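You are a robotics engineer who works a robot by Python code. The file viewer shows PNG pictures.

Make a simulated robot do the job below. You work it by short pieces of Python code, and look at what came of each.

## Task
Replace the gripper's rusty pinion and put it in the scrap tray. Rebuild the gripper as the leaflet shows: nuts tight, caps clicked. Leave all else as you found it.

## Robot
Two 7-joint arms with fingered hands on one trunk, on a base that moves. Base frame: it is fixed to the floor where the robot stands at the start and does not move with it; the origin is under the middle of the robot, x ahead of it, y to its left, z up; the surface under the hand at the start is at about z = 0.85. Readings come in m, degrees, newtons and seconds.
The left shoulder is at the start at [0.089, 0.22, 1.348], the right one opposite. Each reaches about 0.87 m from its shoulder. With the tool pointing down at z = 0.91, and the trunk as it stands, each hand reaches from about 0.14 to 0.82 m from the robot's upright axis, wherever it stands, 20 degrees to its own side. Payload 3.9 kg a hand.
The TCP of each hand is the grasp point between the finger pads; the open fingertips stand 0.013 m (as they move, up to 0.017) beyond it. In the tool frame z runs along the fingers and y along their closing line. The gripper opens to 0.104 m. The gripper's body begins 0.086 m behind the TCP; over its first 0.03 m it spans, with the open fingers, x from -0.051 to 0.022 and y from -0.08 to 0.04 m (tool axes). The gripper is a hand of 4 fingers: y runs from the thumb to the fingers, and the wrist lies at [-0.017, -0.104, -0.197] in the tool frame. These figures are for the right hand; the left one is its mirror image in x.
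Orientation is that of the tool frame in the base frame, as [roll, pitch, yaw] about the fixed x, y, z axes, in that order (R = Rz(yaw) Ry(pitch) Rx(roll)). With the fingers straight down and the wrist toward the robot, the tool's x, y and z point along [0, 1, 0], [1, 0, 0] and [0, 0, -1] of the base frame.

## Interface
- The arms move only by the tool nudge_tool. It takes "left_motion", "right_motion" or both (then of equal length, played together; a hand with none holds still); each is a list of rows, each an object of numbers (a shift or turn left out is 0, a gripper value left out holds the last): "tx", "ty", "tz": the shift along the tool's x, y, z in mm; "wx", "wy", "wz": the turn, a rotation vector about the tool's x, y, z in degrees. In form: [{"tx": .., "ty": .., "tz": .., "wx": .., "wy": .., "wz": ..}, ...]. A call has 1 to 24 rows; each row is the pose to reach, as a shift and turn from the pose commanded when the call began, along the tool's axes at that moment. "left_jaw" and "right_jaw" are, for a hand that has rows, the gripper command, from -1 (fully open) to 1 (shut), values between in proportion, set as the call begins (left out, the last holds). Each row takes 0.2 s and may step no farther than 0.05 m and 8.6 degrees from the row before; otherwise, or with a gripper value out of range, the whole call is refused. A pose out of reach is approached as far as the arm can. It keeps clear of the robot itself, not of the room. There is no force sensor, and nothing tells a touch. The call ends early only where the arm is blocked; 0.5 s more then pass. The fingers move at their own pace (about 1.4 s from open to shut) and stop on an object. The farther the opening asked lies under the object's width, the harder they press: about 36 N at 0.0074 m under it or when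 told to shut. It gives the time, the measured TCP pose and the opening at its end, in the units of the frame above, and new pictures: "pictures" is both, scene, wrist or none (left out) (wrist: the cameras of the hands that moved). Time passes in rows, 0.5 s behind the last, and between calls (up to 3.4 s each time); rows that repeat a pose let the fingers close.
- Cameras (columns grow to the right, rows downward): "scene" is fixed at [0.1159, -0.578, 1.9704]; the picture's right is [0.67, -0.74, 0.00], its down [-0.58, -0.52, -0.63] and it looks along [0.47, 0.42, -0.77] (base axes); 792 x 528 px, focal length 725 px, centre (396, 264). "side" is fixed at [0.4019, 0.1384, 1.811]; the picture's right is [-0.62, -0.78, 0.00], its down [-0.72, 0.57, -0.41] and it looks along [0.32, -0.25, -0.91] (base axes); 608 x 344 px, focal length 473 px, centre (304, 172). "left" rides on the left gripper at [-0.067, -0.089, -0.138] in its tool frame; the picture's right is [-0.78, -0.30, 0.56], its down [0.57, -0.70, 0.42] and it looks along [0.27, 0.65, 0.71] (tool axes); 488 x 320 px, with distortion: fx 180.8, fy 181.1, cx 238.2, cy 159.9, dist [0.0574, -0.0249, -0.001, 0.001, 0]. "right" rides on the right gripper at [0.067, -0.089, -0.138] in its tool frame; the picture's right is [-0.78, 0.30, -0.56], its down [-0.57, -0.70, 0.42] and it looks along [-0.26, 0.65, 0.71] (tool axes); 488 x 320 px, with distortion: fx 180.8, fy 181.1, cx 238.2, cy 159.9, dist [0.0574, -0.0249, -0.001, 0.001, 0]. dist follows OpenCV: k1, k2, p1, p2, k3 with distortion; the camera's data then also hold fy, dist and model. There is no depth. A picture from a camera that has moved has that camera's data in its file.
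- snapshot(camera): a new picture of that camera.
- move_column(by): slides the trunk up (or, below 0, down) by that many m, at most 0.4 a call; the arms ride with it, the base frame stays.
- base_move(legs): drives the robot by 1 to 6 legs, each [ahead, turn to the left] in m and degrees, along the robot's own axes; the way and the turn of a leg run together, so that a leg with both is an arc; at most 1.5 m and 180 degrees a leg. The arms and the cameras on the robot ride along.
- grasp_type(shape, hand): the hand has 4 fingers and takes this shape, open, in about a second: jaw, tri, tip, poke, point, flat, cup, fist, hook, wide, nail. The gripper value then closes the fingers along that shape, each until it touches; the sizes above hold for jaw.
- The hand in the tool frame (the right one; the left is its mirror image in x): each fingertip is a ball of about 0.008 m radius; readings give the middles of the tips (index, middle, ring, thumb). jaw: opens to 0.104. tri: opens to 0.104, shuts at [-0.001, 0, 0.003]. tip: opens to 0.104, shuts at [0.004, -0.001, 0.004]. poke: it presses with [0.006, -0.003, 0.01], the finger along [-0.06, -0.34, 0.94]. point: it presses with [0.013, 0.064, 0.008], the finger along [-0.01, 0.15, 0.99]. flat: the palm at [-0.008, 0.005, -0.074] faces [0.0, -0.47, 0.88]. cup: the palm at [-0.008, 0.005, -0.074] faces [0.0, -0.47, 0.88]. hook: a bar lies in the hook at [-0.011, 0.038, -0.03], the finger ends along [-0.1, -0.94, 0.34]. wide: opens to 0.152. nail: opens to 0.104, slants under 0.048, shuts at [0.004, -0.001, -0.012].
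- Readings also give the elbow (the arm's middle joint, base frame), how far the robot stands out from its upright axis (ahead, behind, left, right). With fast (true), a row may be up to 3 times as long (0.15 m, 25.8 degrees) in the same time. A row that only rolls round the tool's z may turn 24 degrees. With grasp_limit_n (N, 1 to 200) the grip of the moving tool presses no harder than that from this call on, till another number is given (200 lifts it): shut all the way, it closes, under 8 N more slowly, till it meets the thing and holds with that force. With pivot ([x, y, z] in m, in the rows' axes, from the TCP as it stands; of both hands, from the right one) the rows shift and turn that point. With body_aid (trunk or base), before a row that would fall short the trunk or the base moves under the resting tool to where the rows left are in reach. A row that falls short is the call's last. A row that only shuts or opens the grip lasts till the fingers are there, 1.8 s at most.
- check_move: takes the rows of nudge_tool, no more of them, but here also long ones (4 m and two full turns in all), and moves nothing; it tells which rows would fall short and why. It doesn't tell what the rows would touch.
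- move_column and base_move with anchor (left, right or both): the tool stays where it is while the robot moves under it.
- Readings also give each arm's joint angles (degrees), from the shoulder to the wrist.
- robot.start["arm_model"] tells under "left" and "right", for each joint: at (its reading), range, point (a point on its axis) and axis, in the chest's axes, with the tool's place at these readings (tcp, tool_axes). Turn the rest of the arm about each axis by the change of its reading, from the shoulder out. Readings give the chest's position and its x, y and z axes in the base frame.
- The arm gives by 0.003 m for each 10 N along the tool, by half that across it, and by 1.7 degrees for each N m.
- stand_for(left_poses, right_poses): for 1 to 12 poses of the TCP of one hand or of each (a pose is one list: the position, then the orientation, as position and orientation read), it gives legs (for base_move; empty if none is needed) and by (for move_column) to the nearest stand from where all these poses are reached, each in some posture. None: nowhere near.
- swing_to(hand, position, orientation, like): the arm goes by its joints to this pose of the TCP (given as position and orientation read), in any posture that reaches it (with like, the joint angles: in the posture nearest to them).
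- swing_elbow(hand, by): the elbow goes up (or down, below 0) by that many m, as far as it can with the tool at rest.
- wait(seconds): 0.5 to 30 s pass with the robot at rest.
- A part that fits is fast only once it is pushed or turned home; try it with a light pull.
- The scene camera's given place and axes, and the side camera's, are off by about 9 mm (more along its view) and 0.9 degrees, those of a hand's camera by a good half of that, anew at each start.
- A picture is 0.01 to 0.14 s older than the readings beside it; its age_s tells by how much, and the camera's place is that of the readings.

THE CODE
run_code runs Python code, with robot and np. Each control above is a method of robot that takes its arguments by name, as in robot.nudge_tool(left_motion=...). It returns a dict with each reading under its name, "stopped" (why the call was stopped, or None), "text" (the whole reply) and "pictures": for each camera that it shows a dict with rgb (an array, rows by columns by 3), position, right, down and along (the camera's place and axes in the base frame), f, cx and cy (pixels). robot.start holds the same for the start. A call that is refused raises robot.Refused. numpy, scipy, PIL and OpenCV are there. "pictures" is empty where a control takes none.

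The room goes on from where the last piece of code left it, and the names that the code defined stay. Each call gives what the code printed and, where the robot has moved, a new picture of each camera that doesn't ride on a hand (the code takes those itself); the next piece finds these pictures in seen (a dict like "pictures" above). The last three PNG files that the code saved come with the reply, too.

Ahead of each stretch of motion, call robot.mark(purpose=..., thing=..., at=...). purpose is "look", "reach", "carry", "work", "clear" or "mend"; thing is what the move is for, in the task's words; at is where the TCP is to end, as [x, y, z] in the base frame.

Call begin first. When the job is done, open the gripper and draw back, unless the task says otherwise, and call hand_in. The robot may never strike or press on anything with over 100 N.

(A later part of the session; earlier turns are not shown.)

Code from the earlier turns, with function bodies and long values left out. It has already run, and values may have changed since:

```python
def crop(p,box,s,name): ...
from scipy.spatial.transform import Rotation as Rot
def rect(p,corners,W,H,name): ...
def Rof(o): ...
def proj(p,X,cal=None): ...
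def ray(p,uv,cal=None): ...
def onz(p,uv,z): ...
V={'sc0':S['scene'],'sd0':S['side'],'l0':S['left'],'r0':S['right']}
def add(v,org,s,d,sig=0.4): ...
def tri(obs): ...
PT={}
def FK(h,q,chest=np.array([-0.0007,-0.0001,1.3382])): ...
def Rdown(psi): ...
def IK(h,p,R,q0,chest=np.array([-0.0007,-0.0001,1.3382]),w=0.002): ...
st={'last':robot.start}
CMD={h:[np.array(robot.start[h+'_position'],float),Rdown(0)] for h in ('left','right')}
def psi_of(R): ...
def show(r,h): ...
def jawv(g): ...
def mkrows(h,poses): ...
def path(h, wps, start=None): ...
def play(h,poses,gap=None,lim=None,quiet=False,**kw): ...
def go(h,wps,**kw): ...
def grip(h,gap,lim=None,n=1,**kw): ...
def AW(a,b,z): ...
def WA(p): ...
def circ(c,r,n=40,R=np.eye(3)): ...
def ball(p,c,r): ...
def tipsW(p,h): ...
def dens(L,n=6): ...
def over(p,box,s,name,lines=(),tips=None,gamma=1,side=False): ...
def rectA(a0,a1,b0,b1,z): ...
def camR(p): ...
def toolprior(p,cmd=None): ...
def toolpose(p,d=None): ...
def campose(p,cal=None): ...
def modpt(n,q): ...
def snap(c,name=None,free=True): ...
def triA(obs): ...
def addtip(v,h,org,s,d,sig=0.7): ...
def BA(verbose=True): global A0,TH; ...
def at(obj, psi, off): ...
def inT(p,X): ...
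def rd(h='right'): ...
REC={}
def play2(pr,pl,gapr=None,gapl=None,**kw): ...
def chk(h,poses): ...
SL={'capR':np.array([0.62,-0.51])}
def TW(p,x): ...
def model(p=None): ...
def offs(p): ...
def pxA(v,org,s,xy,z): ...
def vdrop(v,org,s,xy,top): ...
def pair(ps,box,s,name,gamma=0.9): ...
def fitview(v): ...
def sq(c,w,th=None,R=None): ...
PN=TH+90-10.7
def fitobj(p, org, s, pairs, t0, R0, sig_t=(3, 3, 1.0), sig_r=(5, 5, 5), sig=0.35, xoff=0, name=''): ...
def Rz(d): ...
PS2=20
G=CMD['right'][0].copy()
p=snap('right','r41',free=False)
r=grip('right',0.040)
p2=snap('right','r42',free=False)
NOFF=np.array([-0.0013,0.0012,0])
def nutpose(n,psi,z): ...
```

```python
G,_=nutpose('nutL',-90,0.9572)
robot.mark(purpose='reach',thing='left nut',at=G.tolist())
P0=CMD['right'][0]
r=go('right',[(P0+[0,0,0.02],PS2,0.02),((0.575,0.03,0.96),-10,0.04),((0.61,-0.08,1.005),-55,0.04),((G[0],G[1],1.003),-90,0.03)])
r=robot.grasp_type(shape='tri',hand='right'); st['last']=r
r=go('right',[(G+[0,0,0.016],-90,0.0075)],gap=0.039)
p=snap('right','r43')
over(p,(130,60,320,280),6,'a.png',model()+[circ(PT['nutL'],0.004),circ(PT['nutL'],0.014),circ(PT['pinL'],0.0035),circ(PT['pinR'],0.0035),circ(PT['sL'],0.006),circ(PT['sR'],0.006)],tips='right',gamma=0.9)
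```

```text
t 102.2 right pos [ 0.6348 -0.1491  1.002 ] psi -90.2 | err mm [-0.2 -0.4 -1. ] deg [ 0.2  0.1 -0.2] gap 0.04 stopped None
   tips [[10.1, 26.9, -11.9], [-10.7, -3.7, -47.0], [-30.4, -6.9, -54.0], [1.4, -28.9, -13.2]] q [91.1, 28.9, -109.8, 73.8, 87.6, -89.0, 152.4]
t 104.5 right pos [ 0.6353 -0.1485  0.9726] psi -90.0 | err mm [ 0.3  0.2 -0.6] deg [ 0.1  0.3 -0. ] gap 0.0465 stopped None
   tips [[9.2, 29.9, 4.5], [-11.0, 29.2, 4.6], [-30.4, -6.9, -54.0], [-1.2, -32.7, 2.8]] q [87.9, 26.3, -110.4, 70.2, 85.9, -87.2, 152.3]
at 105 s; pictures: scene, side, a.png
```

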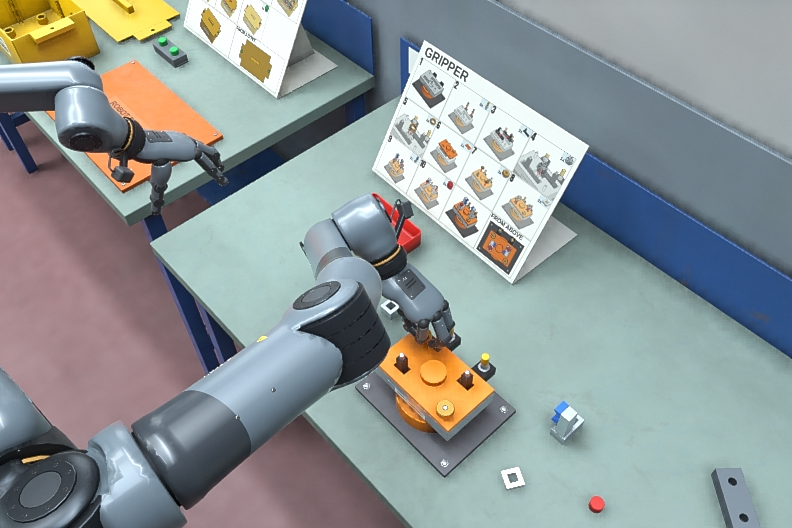

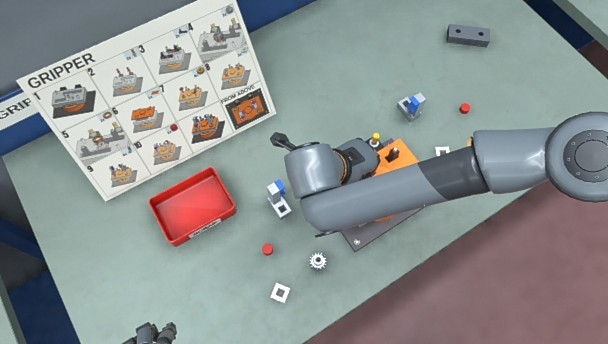

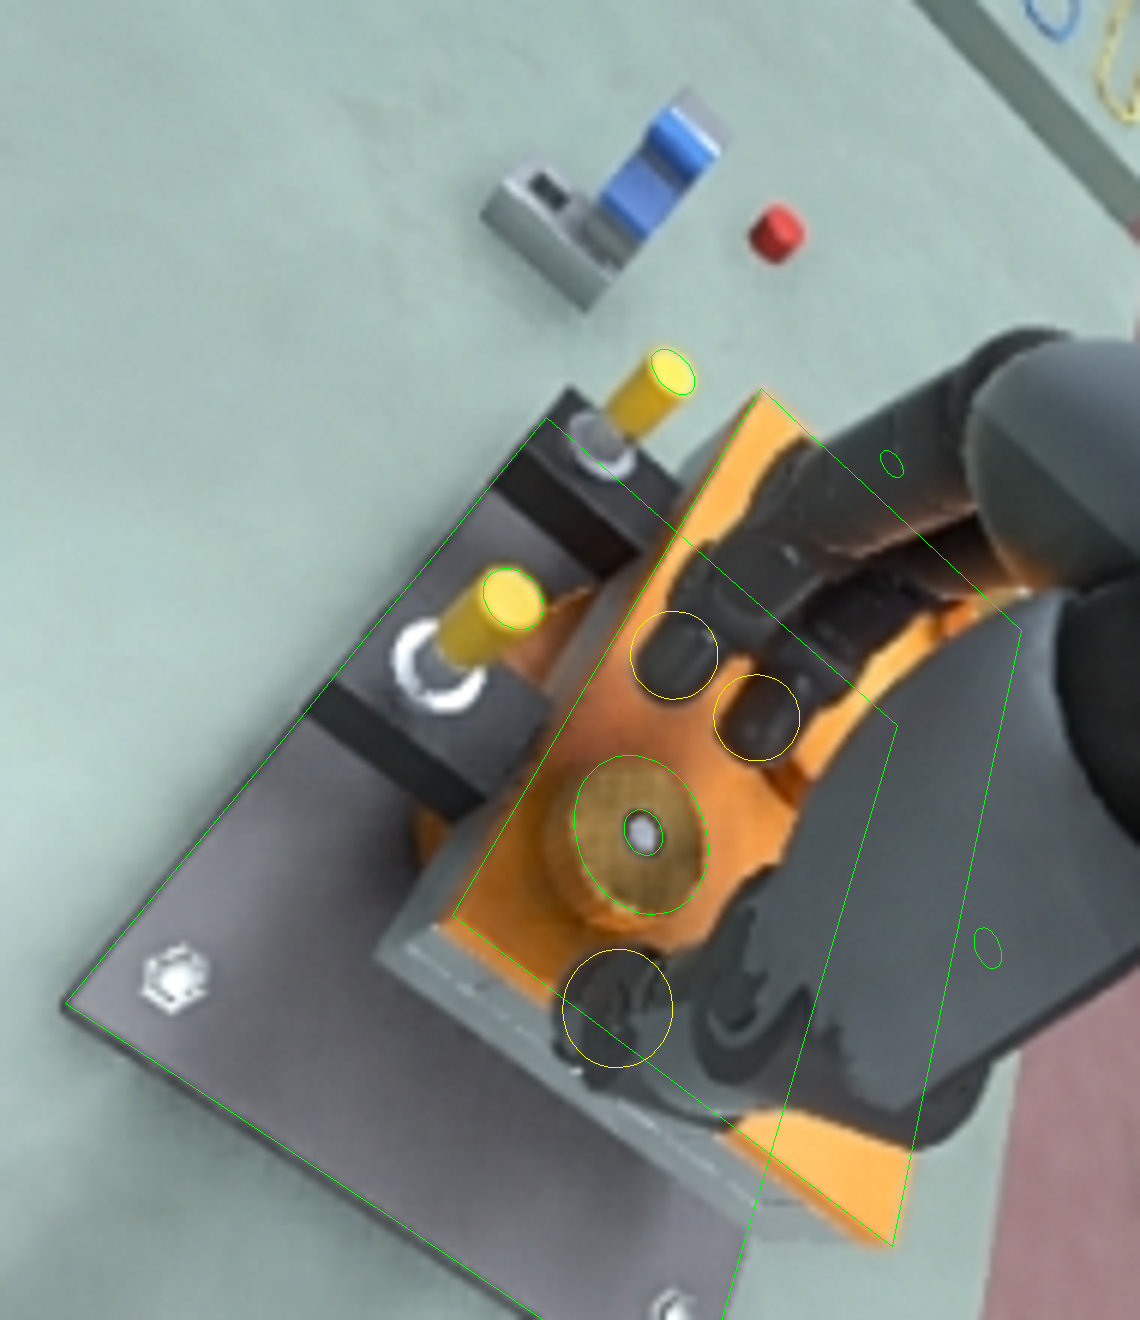

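```python
add('r43',(130,60),6,dict(nutL=(643,833),sL=(514,599),sR=(673,371),bFL=(66,1003),tFL=(174,977),cFR=(762,389),cFL=(453,915),cNL=(893,1245)),0.4)
def turn(n,a0,a1,z0,z1,step=8.0):
    k=int(np.ceil(abs(a1-a0)/step)); return [nutpose(n,a0+(a1-a0)*i/k,z0+(z1-z0)*i/k) for i in range(1,k+1)]
r=go('right',[(G,-90,0.0055)])
r=grip('right',0,lim=30)
p=snap('right','r44',free=False)
robot.mark(purpose='work',thing='left nut',at=nutpose('nutL',100,0.958)[0].tolist())
r=play('right',turn('nutL',-90,-50,0.9572,0.9574,5))
p2=snap('right','r45',free=False)
pair([p,p2],(205,150,295,245),10,'a.png',0.7)
```

```text
t 105.6 right pos [ 0.6344 -0.1477  0.9553] psi -90.0 | err mm [-0.6  1.  -1.9] deg [ 0.1  0.3 -0. ] gap 0.0396 stopped None
   tips [[8.2, 27.0, 4.1], [-11.3, 27.0, 4.1], [-29.4, -6.8, -52.4], [-1.0, -28.0, 2.9]] q [86.0, 24.5, -110.7, 67.4, 85.0, -86.2, 152.0]
t 106.9 right pos [ 0.6361 -0.1479  0.9562] psi -90.0 | err mm [ 1.1  0.8 -1. ] deg [ 0.1  0.3 -0. ] gap 0.0226 stopped None
   tips [[8.2, 17.9, 4.2], [-11.0, 18.7, 3.8], [-29.5, -6.6, -56.6], [-0.2, -18.0, 3.1]] q [86.0, 24.6, -110.7, 67.4, 85.0, -86.2, 152.0]
t 109.0 right pos [ 0.6336 -0.1463  0.9561] psi -49.9 | err mm [-0.3  1.8 -1.3] deg [-0.2  0.1  0.1] gap 0.0187 stopped None
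   tips [[8.4, 17.2, 3.8], [-11.0, 18.7, 3.8], [-29.9, -5.5, -64.0], [-0.4, -17.1, 1.6]] q [92.1, 36.6, -120.9, 91.0, 63.6, -66.7, 136.9]
at 109 s; pictures: scene, side, a.png
```

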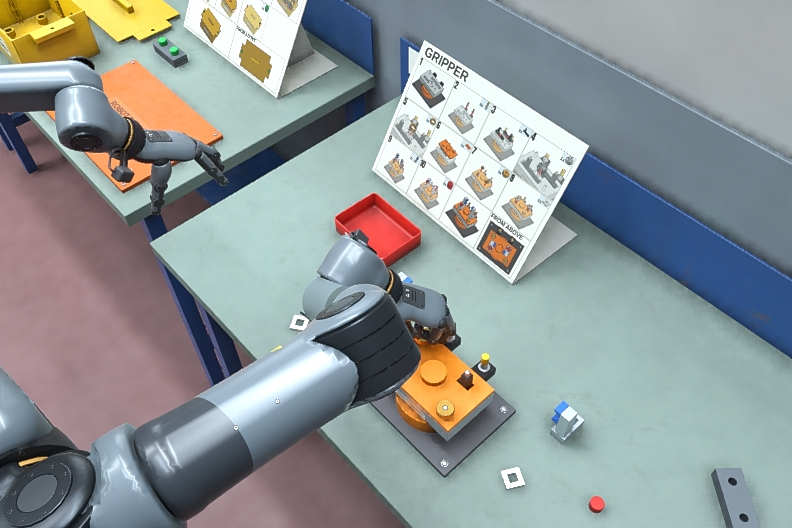

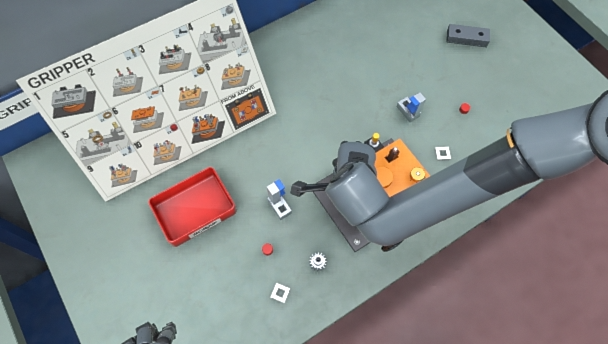

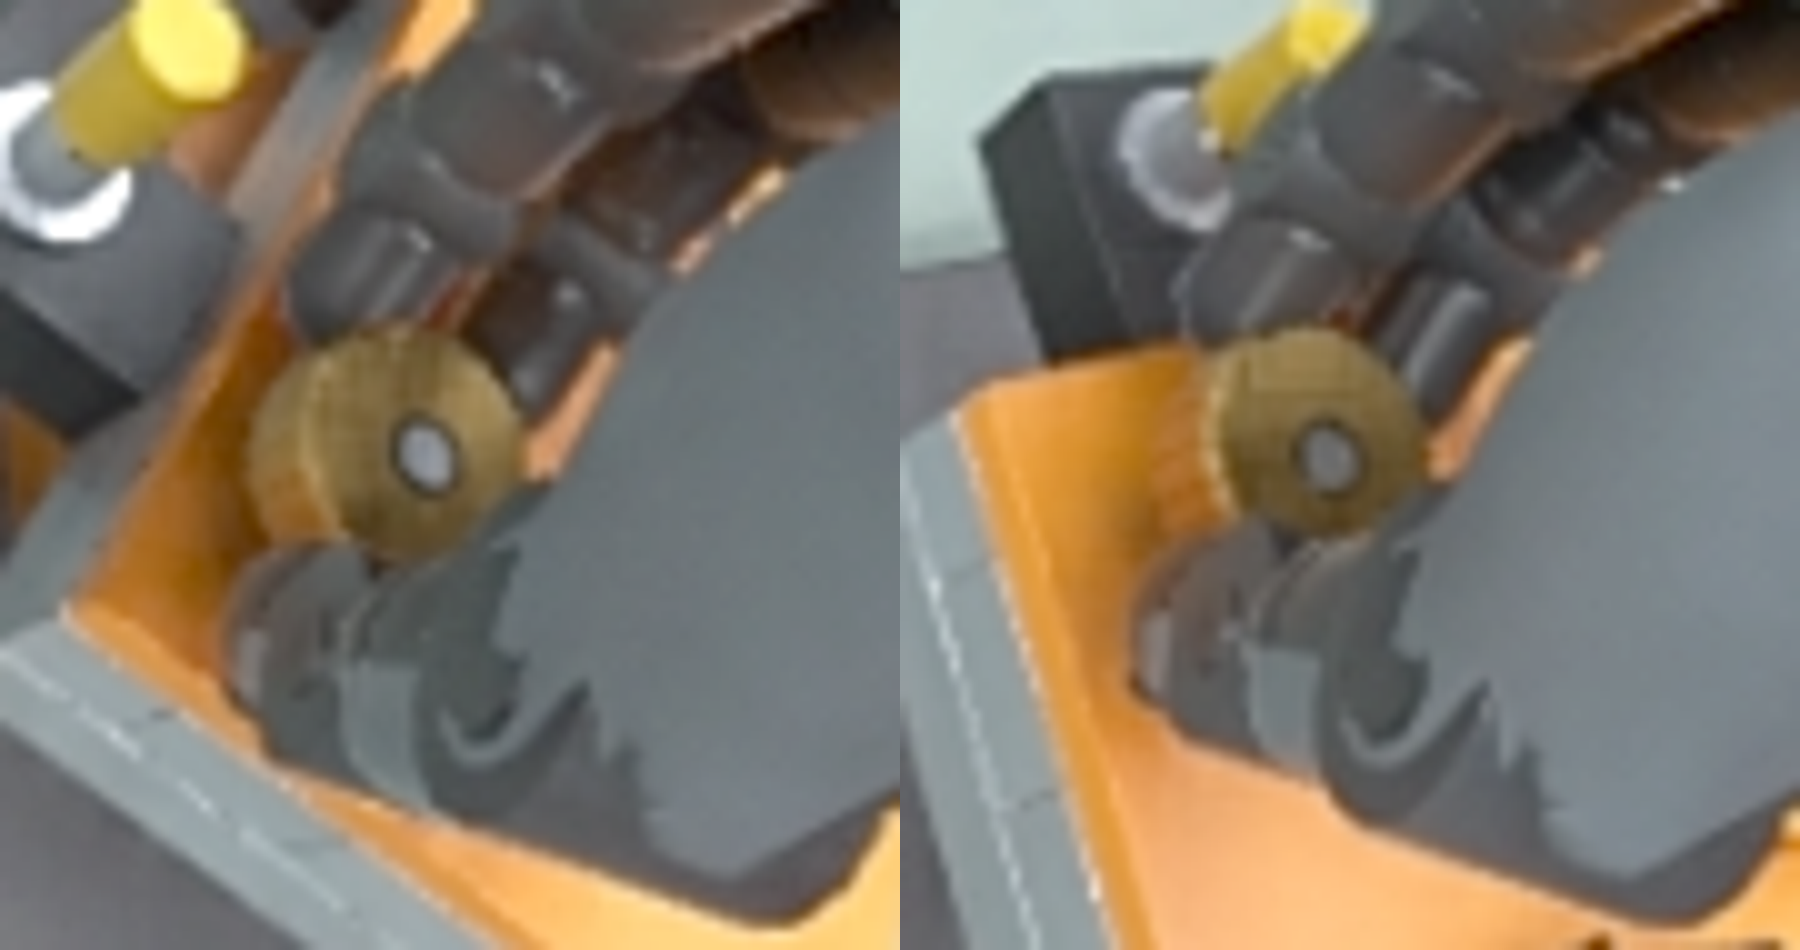

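```python
r=play('right',turn('nutL',-50,100,0.9574,0.9585,8))
p3=snap('right','r46',free=False)
pair([V['r44'],p3],(220,170,275,220),16,'a.png',0.7)
over(p3,(130,100,320,300),6,'b.png',model()+[circ(PT['nutL'],0.004),circ(PT['nutL'],0.014),circ(PT['pinL'],0.0035),circ(PT['pinR'],0.0035),circ(PT['sL'],0.006),circ(PT['sR'],0.006)],gamma=0.9)
```

```text
t 113.2 right pos [ 0.6297 -0.152   0.9574] psi 100.0 | err mm [-3.  -0.7 -1.1] deg [ 0.1  0.2 -0. ] gap 0.0181 stopped None
   tips [[8.4, 15.4, 2.8], [-11.0, 18.7, 3.8], [-30.0, -4.4, -64.7], [-0.4, -17.1, 1.6]] q [80.0, 37.0, -127.8, 43.3, -0.6, 62.7, 62.4]
at 113 s; pictures: scene, side, a.png, b.png
```

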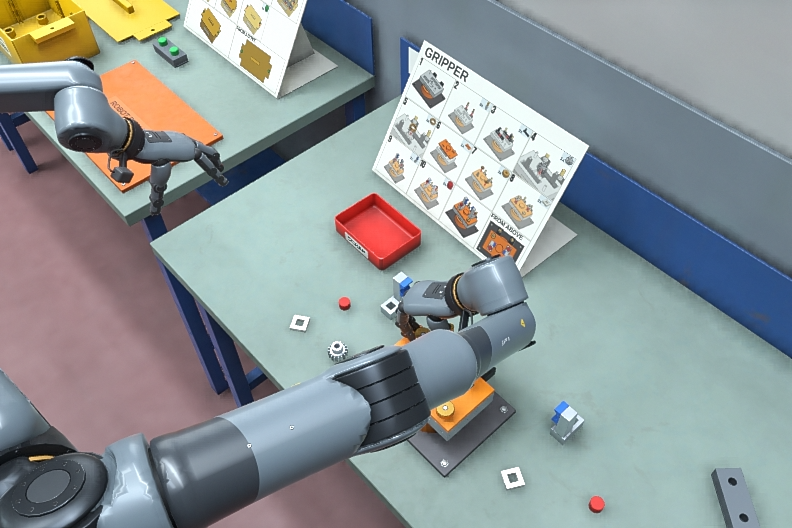

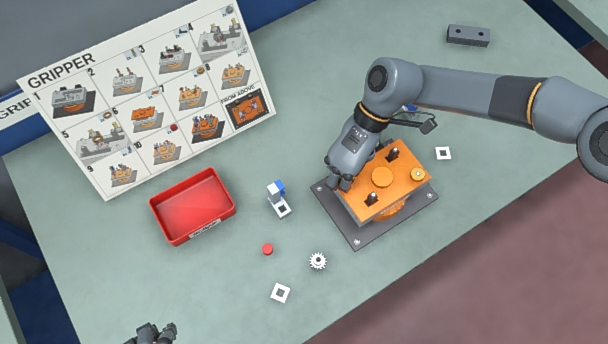

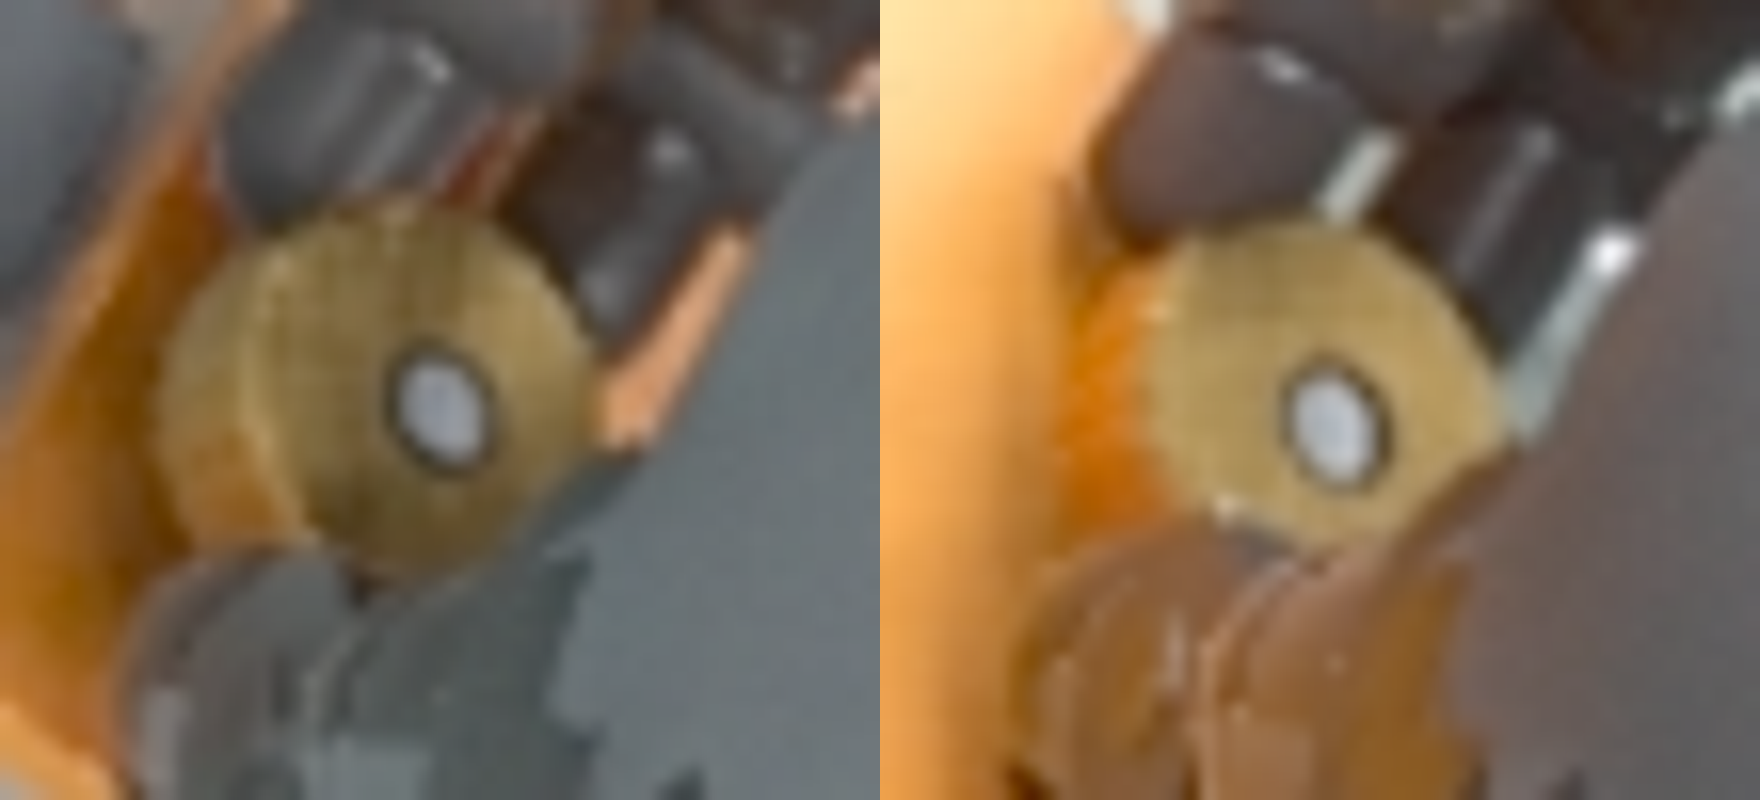

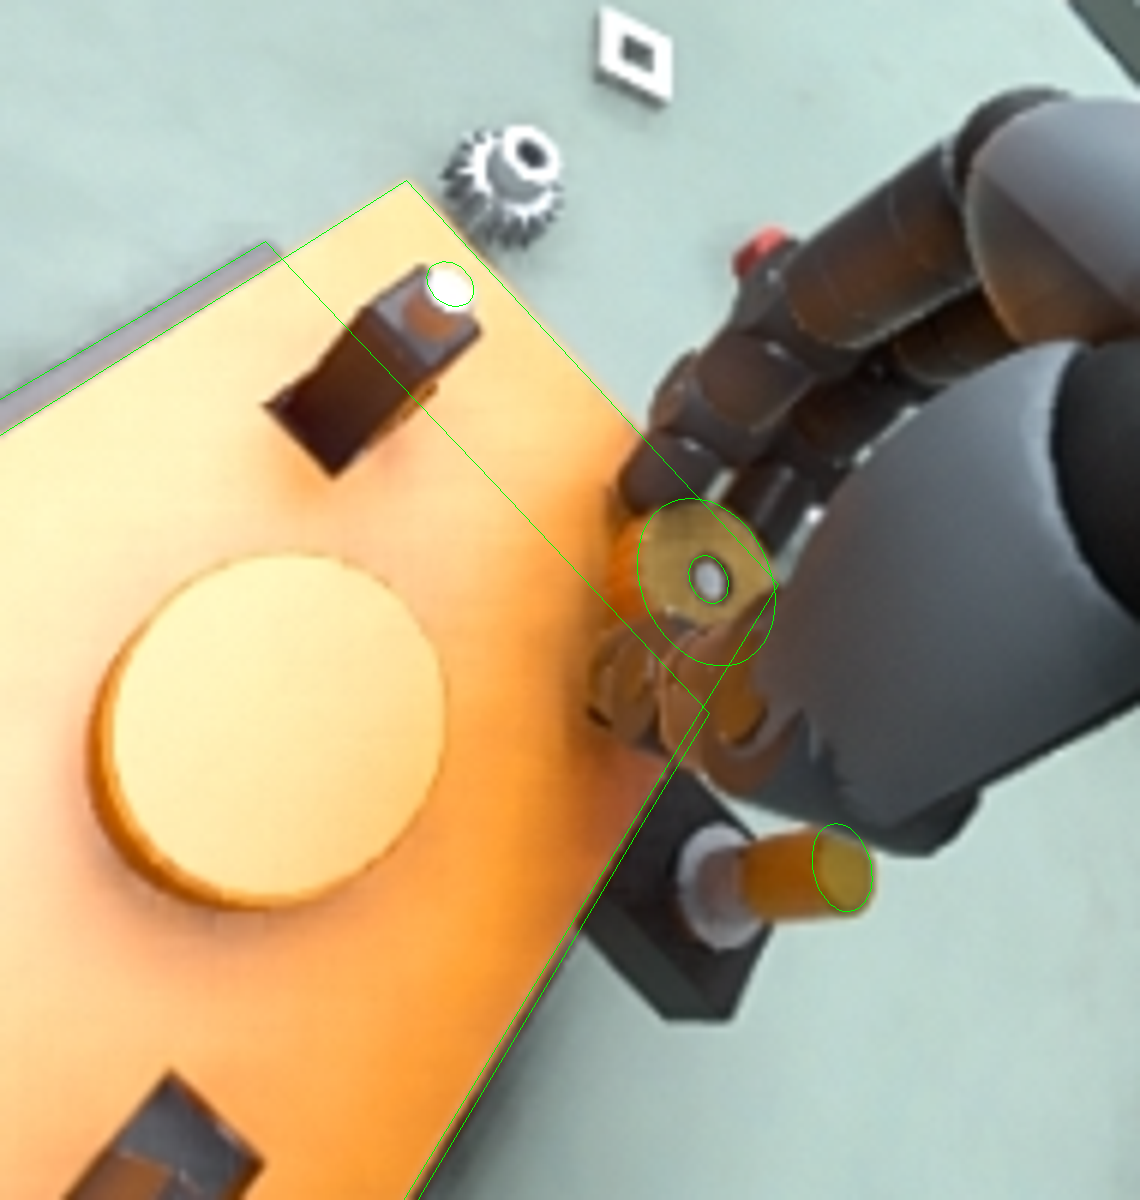

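```python
r=play('right',[nutpose('nutL',100,z) for z in(0.960,0.9615)])
p4=snap('right','r47',free=False)
pair([p3,p4],(220,170,275,220),16,'a.png',0.7)
```

```text
t 113.8 right pos [ 0.6297 -0.152   0.9578] psi 100.0 | err mm [-3.  -0.7 -3.7] deg [ 0.   0.3 -0. ] gap 0.018 stopped None
   tips [[8.3, 15.9, 4.3], [-11.0, 18.7, 3.8], [-30.0, -4.4, -64.7], [-0.4, -17.1, 1.6]] q [80.2, 37.1, -127.8, 43.6, -0.8, 62.7, 62.6]
at 114 s; pictures: scene, side, a.png
```

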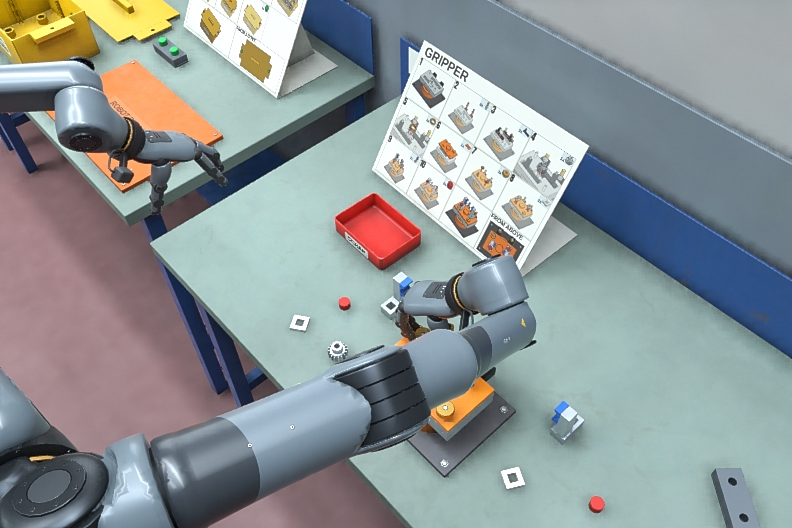

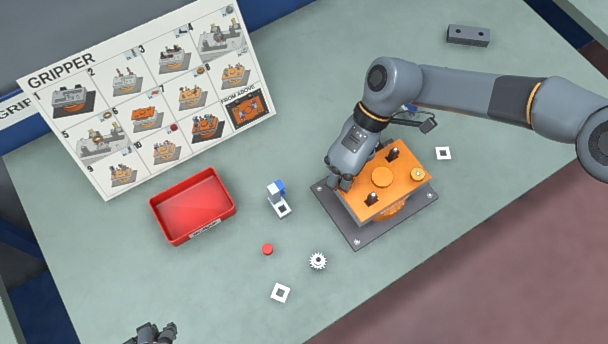

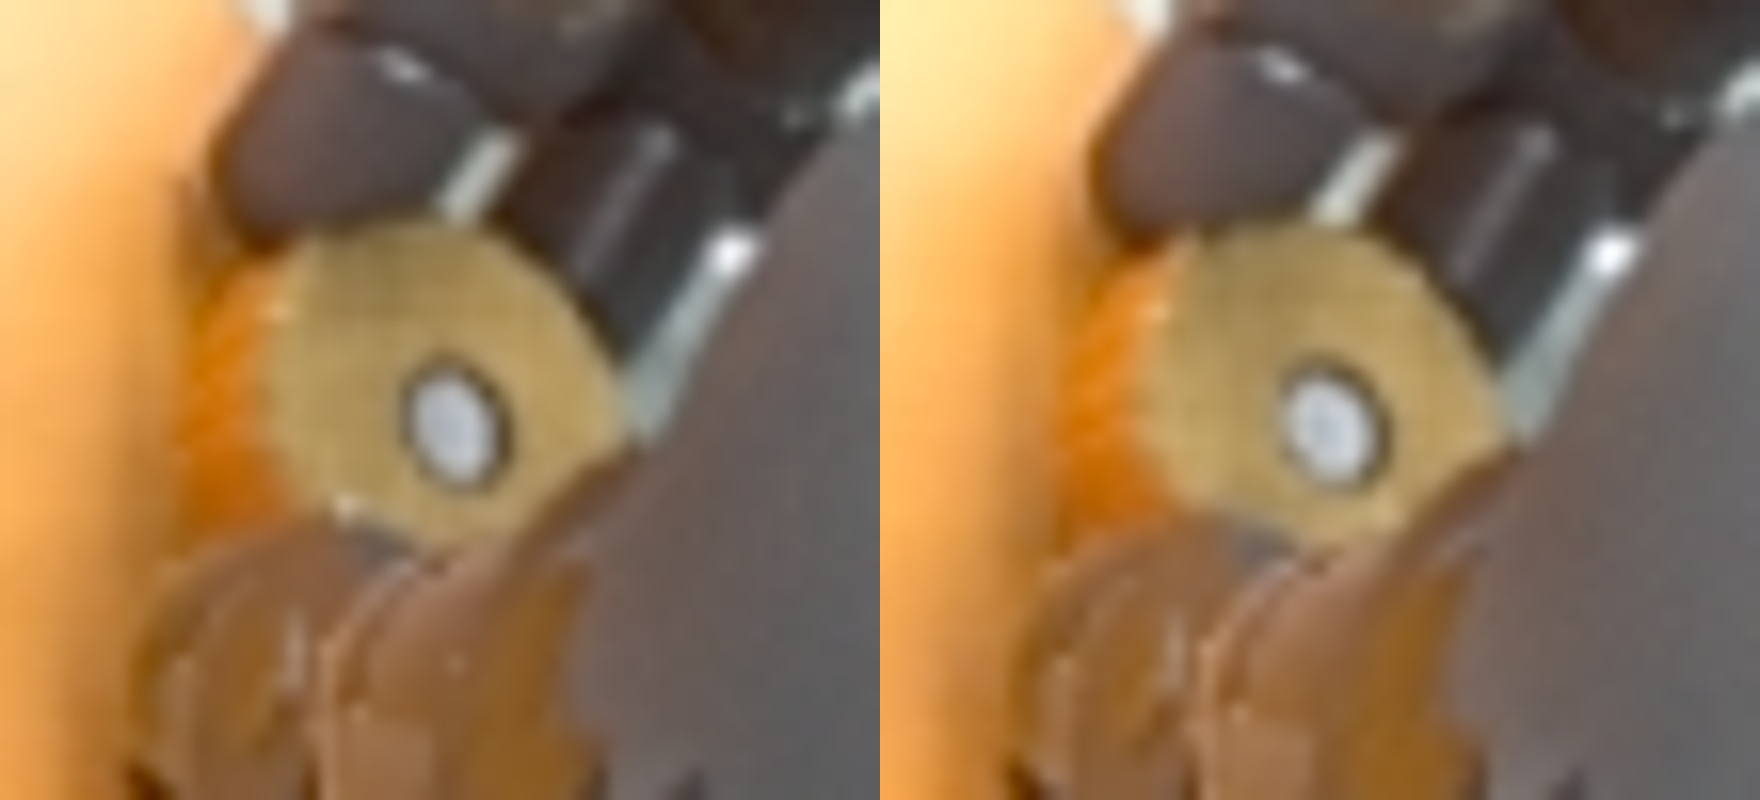

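```python
def rollrows(h,dpsi,step):
    k=int(np.ceil(abs(dpsi)/step)); p0,R0=CMD[h]; a0=psi_of(R0)
    return [(p0.copy(),Rot.from_euler('z',dpsi*i/k,degrees=True).as_matrix()@R0) for i in range(1,k+1)]
def roll(h,dpsi,step=12,**kw):
    ps=rollrows(h,dpsi,step); k=len(ps)
    a={h+'_motion':[dict(wz=float(-dpsi*i/k)) for i in range(1,k+1)]}
    r=robot.nudge_tool(**a); st['last']=r; CMD[h]=[ps[-1][0].copy(),ps[-1][1].copy()]
    show(r,h)
    if r['stopped']: print(r['text']); raise RuntimeError('stopped')
    return r
NOFF=np.array([-0.002,0.0010,0])
c=PT['nutL'].copy(); c[2]=0.958
r=play('right',[(c,Rdown(100))]*4,gap=0.039)
r=roll('right',-190)
r=play('right',[nutpose('nutL',-90,0.958)]*5,gap=0,lim=20)
p=snap('right','r48',free=False)
r=play('right',turn('nutL',-90,100,0.958,0.9605,8))
p2=snap('right','r49',free=False)
pair([p,p2],(220,170,275,220),16,'a.png',0.7)
```

```text
t 115.2 right pos [ 0.6339 -0.1478  0.9568] psi 99.9 | err mm [ 0.2  2.1 -1.2] deg [ 0.1 -0.1 -0.1] gap 0.0403 stopped None
   tips [[8.0, 26.4, 3.9], [-10.5, 26.1, 3.6], [-30.7, -7.5, -54.1], [-0.9, -28.4, 2.8]] q [79.9, 36.3, -127.7, 42.2, -0.4, 62.9, 62.6]
t 119.1 right pos [ 0.6333 -0.1494  0.9579] psi -90.3 | err mm [-0.4  0.5 -0.1] deg [ 0.2 -0.  -0.3] gap 0.0399 stopped None
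   tips [[8.0, 26.4, 3.9], [-11.0, 28.1, 4.3], [-30.1, -7.3, -53.7], [-0.9, -28.4, 2.8]] q [85.5, 25.4, -109.4, 68.5, 83.8, -87.2, 152.6]
t 120.6 right pos [ 0.6355 -0.15    0.9568] psi -90.1 | err mm [-0.2 -1.1 -1.2] deg [-0.1 -0.1 -0.1] gap 0.0233 stopped None
   tips [[8.0, 16.9, 4.3], [-10.6, 19.4, 3.4], [-30.1, -7.1, -56.9], [-0.3, -19.2, 1.8]] q [85.3, 24.9, -109.4, 67.6, 83.7, -87.2, 152.1]
t 125.8 right pos [ 0.6316 -0.1517  0.9589] psi 100.0 | err mm [-0.3 -0.5 -1.6] deg [ 0.   0.4 -0. ] gap 0.0199 stopped None
   tips [[7.3, 17.1, 3.6], [-10.8, 18.4, 3.8], [-29.3, -4.1, -64.1], [-0.1, -19.1, 3.3]] q [80.0, 37.6, -126.0, 43.6, -2.7, 62.9, 63.5]
at 126 s; pictures: scene, side, a.png
```

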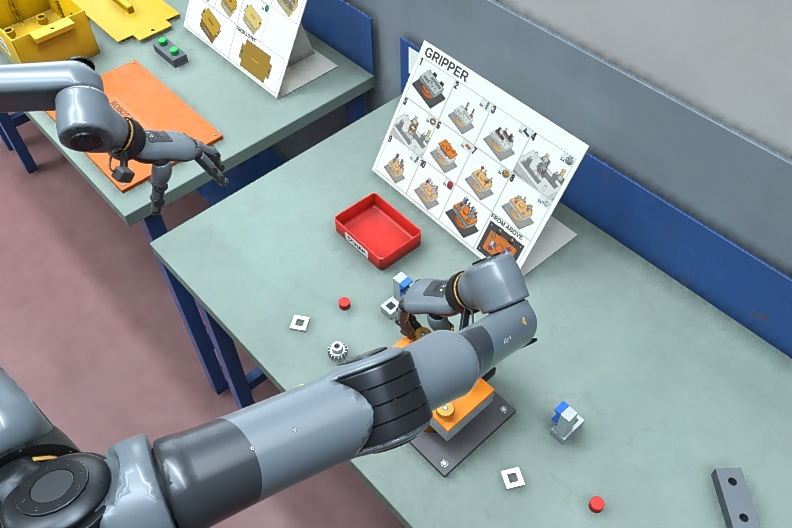

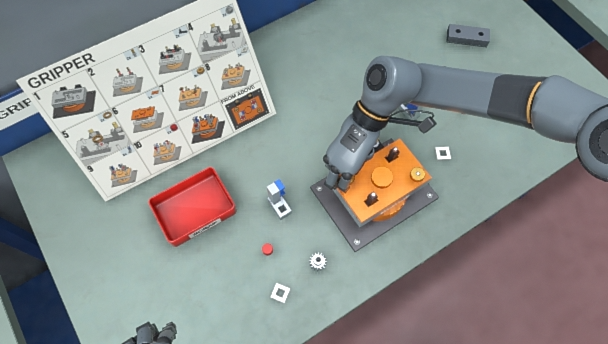

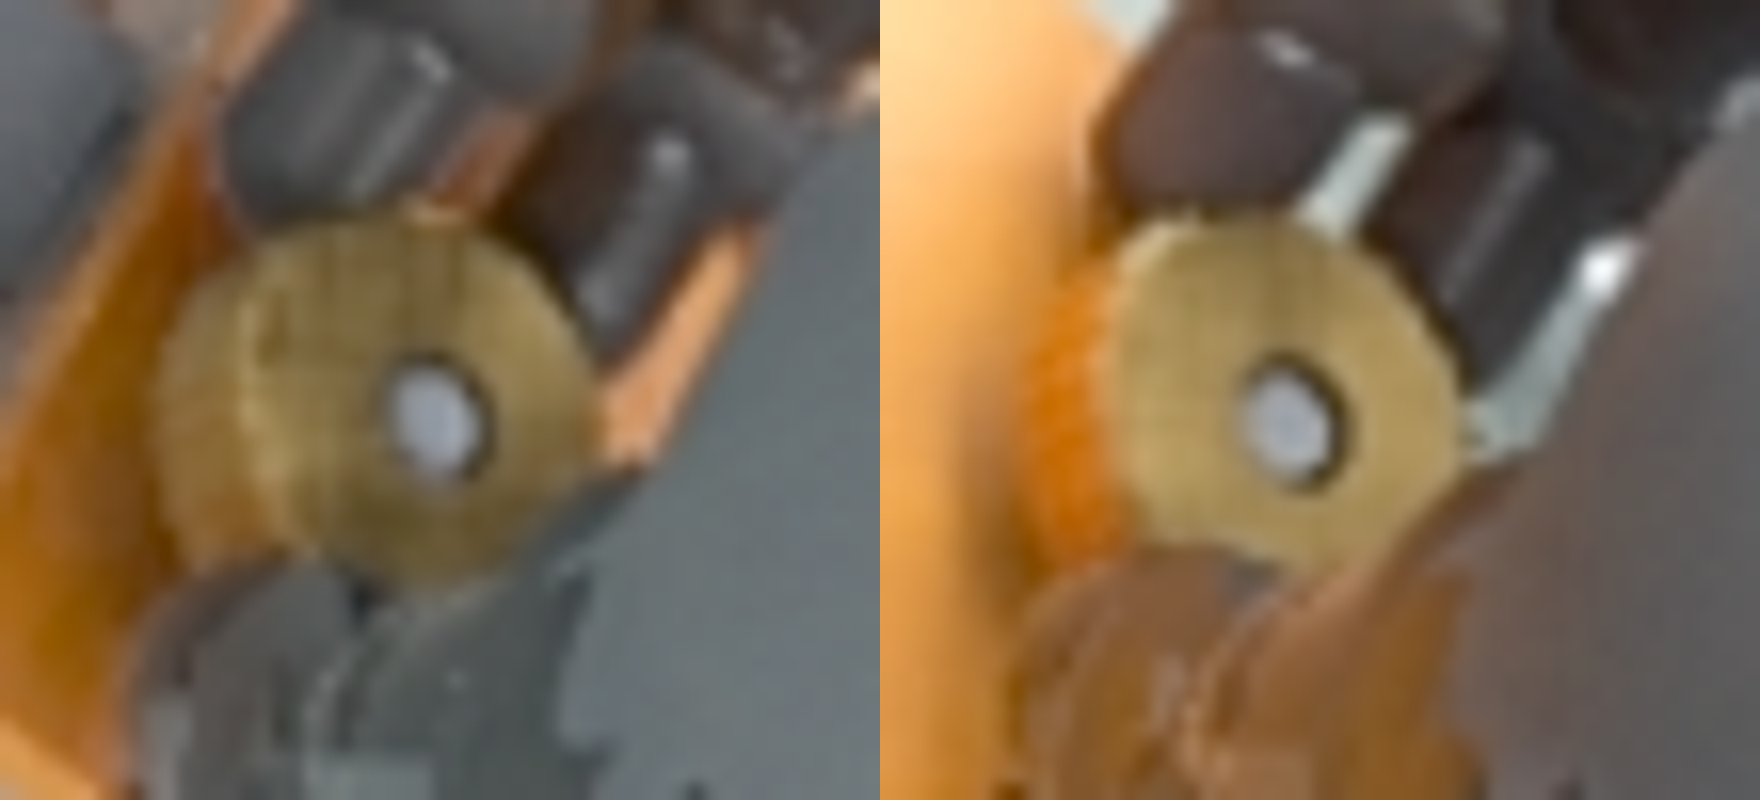

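```python
r=play('right',[nutpose('nutL',100,z) for z in(0.962,0.9635)])
p4=snap('right','r50',free=False)
pair([p2,p4],(220,170,275,220),16,'a.png',0.7)
```

```text
t 126.3 right pos [ 0.6316 -0.1517  0.9593] psi 99.9 | err mm [-0.3 -0.5 -4.2] deg [-0.1  0.4 -0.1] gap 0.0198 stopped None
   tips [[7.3, 17.1, 3.6], [-10.8, 18.4, 3.8], [-29.3, -4.1, -64.1], [-0.1, -19.1, 3.3]] q [80.1, 37.6, -126.1, 43.6, -2.7, 62.9, 63.7]
at 126 s; pictures: scene, side, a.png
```

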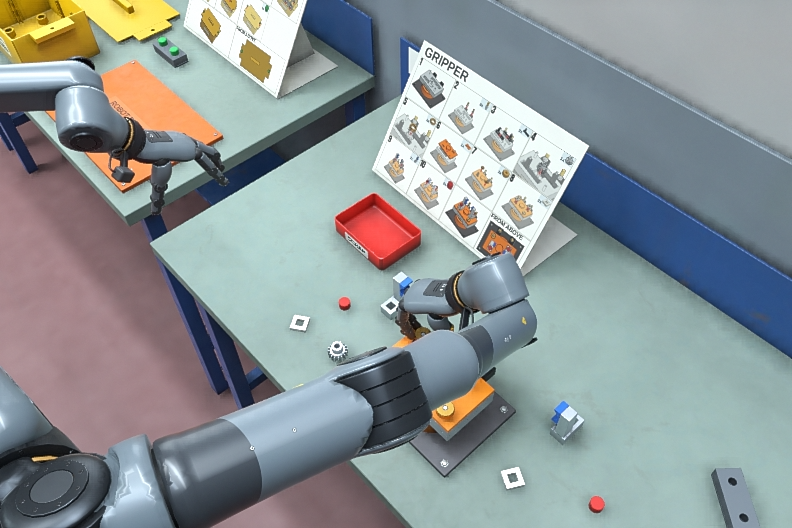

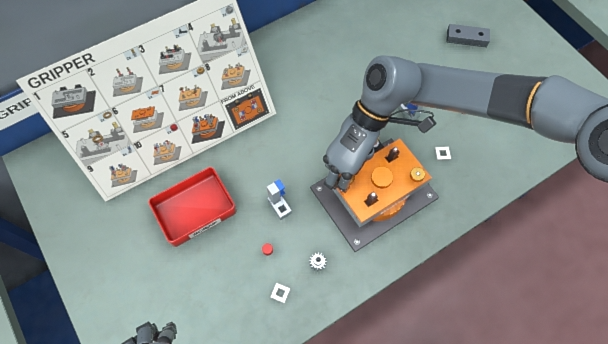

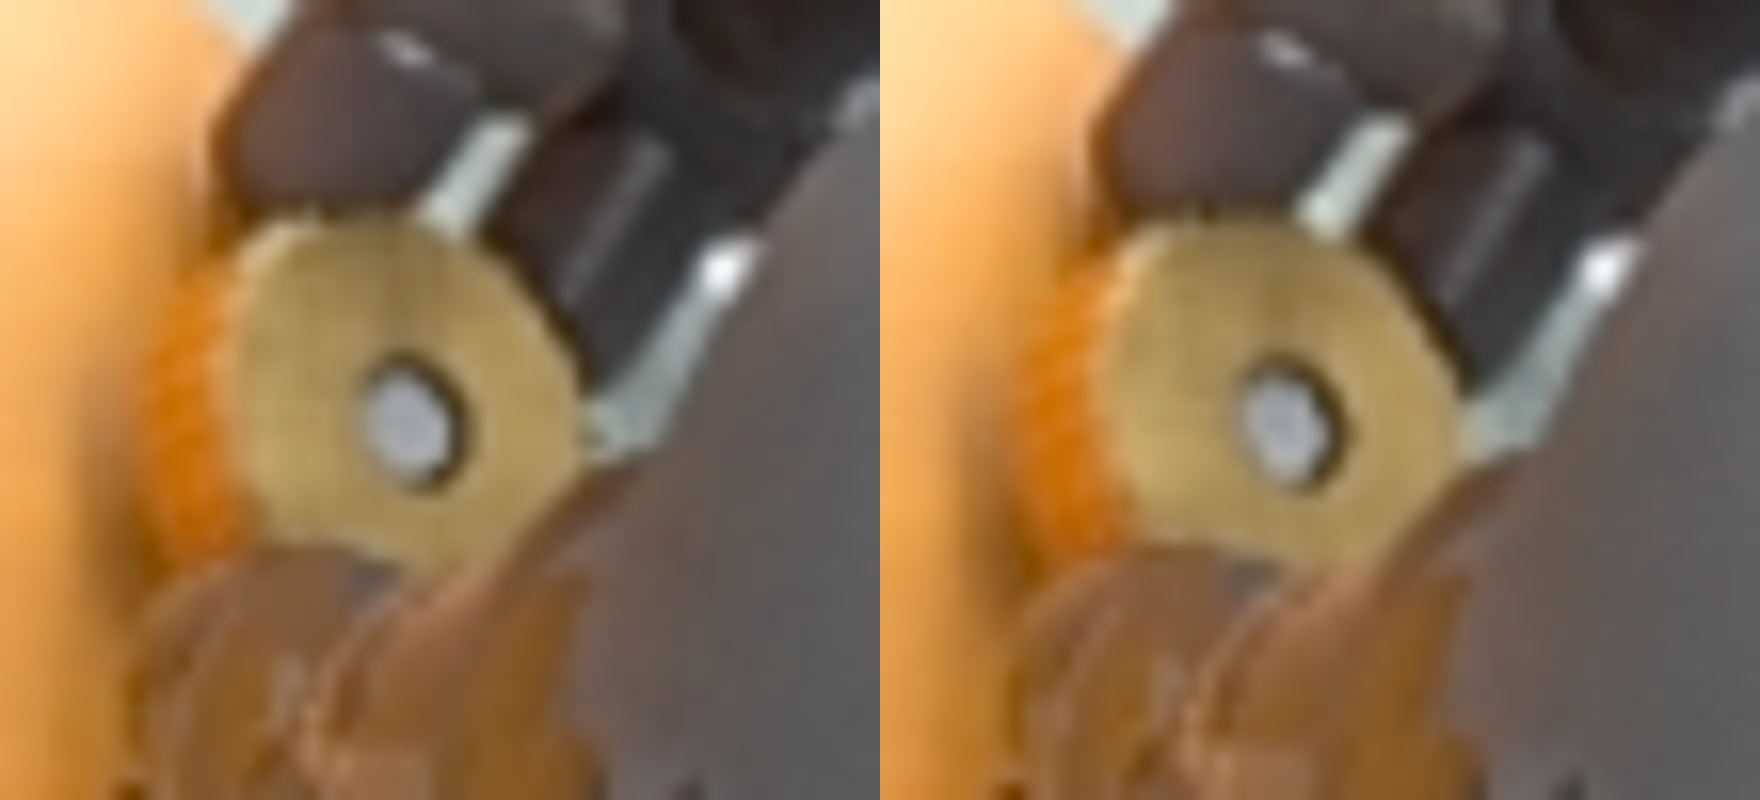

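```python
def regrip(n,a_end,a_start,z,lim=20,step=14):
    c=PT[n].copy(); c[2]=z
    play('right',[(c,Rdown(a_end))]*3,gap=0.039,quiet=True)
    roll('right',a_start-a_end,step)
    return play('right',[nutpose(n,a_start,z)]*4,gap=0,lim=lim)
r=regrip('nutL',100,-90,0.9592)
p=snap('right','r51',free=False)
r=play('right',turn('nutL',-90,5,0.9592,0.9625,8))
p1=snap('right','r52',free=False)
r=play('right',turn('nutL',5,100,0.9625,0.964,8))
p2=snap('right','r53',free=False)
pair([p,p1,p2],(220,170,275,220),11,'a.png',0.7)
```

```text
t 131.2 right pos [ 0.6325 -0.1488  0.9597] psi -90.1 | err mm [-1.2  1.1  0.5] deg [-0.1  0.3 -0.1] gap 0.0397 stopped None
   tips [[9.6, 26.8, 4.3], [-10.8, 26.6, 3.9], [-29.5, -7.0, -54.2], [-0.3, -28.9, 2.8]] q [84.9, 26.0, -108.0, 69.0, 82.6, -88.2, 152.3]
t 132.9 right pos [ 0.635  -0.1484  0.9579] psi -89.8 | err mm [-0.7  0.5 -1.3] deg [-0.1  0.3  0.2] gap 0.0204 stopped None
   tips [[8.5, 17.1, 3.5], [-11.1, 16.6, 3.8], [-29.9, -6.7, -60.1], [-0.8, -19.2, 2.8]] q [84.8, 25.6, -108.0, 68.1, 82.5, -88.1, 151.7]
t 135.7 right pos [ 0.6324 -0.149   0.9596] psi 5.1 | err mm [-0.2 -1.  -2.9] deg [-0.3 -0.2  0.1] gap 0.0195 stopped None
   tips [[8.5, 17.1, 3.5], [-11.1, 16.6, 3.8], [-30.7, -5.4, -63.9], [-0.8, -19.2, 2.8]] q [88.8, 53.3, -123.9, 98.8, 30.8, -32.9, 105.0]
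t 138.4 right pos [ 0.6327 -0.1514  0.9607] psi 100.0 | err mm [ 0.8 -0.2 -3.3] deg [-0.2  0.2  0. ] gap 0.019 stopped None
   tips [[8.5, 17.1, 3.5], [-11.1, 16.6, 3.8], [-30.7, -5.4, -63.9], [-0.1, -18.8, 3.1]] q [79.8, 37.9, -124.9, 43.6, -4.1, 63.0, 64.0]
at 138 s; pictures: scene, side, a.png
```

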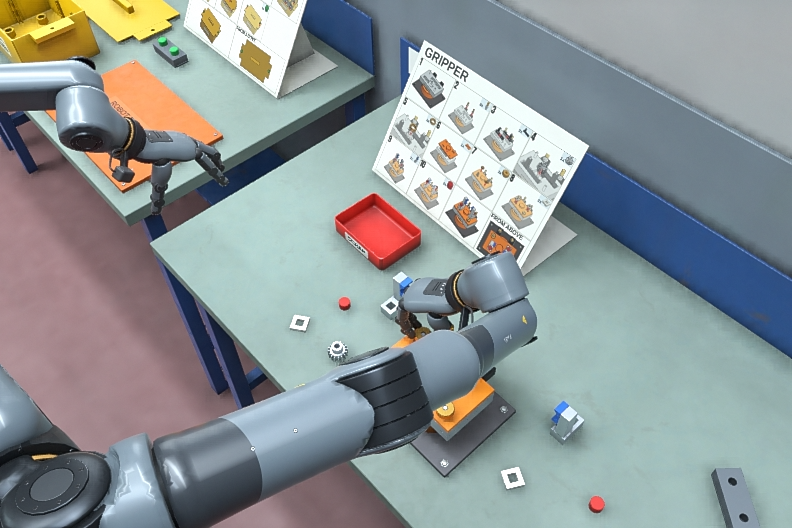

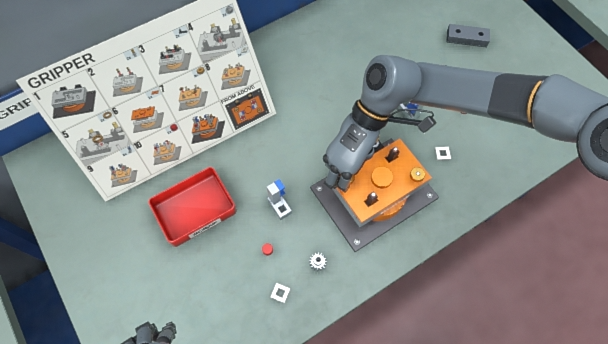

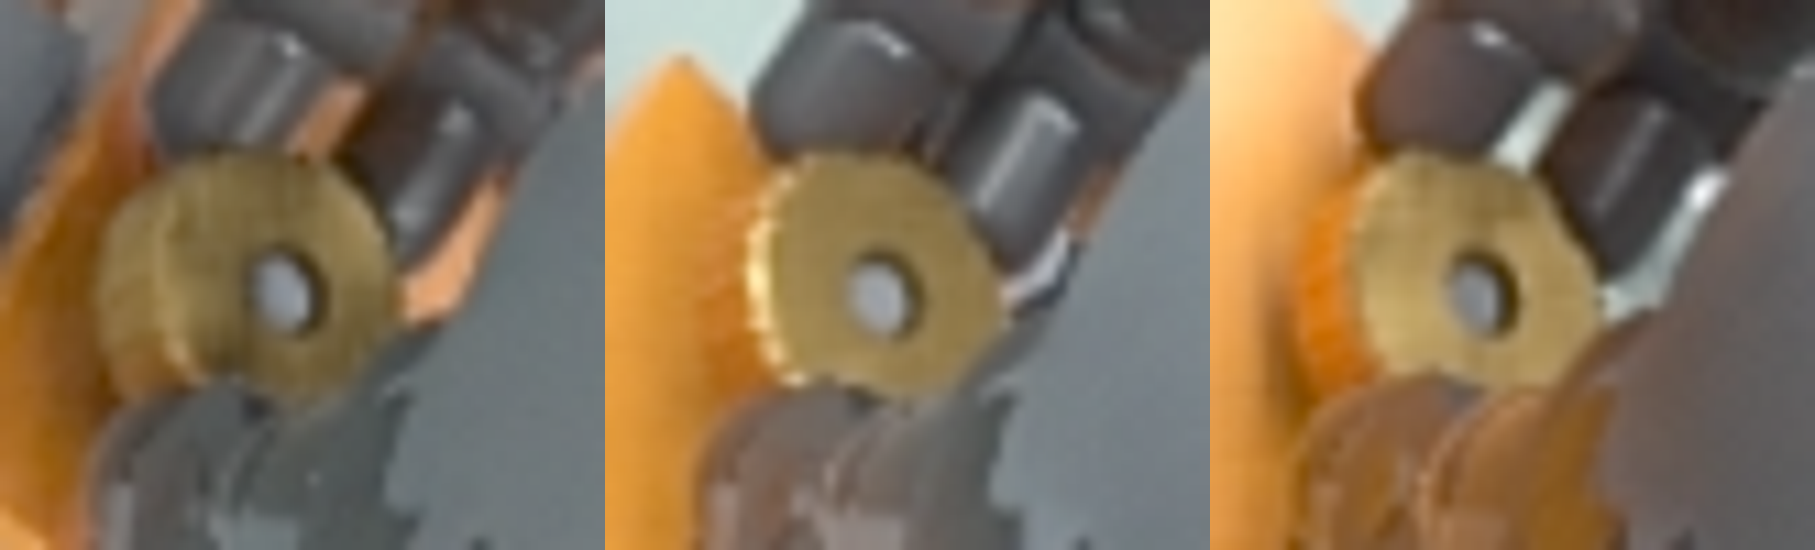

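```python
r=regrip('nutL',100,-90,0.9595)
p=snap('right','r54',free=False)
r=play('right',turn('nutL',-90,5,0.9595,0.9625,8))
p1=snap('right','r55',free=False)
r=play('right',turn('nutL',5,100,0.9625,0.964,8))
p2=snap('right','r56',free=False)
pair([p,p1,p2],(220,170,275,220),11,'a.png',0.7)
```

```text
t 143.5 right pos [ 0.6326 -0.1501  0.9591] psi -90.1 | err mm [-1.1 -0.2 -0.4] deg [ 0.2 -0.2 -0.1] gap 0.0391 stopped None
   tips [[9.3, 27.6, 3.3], [-10.7, 28.2, 4.0], [-29.9, -6.6, -53.4], [-0.5, -27.3, 2.7]] q [83.9, 26.3, -106.8, 69.1, 81.1, -88.6, 152.7]
t 145.3 right pos [ 0.6364 -0.1486  0.9572] psi -89.8 | err mm [ 0.7  0.3 -2.3] deg [ 0.  -0.3  0.2] gap 0.0205 stopped None
   tips [[8.3, 16.6, 3.7], [-11.7, 17.8, 2.6], [-29.9, -7.0, -60.4], [0.0, -18.6, 3.1]] q [83.8, 25.9, -106.9, 68.4, 80.9, -88.5, 152.3]
t 148.2 right pos [ 0.6318 -0.1489  0.9603] psi 5.1 | err mm [-0.8 -0.9 -2.2] deg [-0.2 -0.   0.1] gap 0.0193 stopped None
   tips [[8.3, 16.6, 3.7], [-11.0, 17.8, 3.7], [-30.4, -3.9, -63.4], [0.0, -18.6, 3.1]] q [90.7, 52.4, -126.7, 98.5, 30.5, -31.3, 107.3]
t 150.9 right pos [ 0.6322 -0.1511  0.9613] psi 100.0 | err mm [ 0.3  0.1 -2.7] deg [ 0.3  0.2 -0. ] gap 0.0189 stopped None
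   tips [[8.3, 16.6, 3.7], [-11.0, 17.8, 3.7], [-30.4, -3.9, -63.4], [0.0, -18.6, 3.1]] q [80.3, 37.7, -126.7, 43.9, -1.8, 62.8, 62.9]
at 151 s; pictures: scene, side, a.png
```

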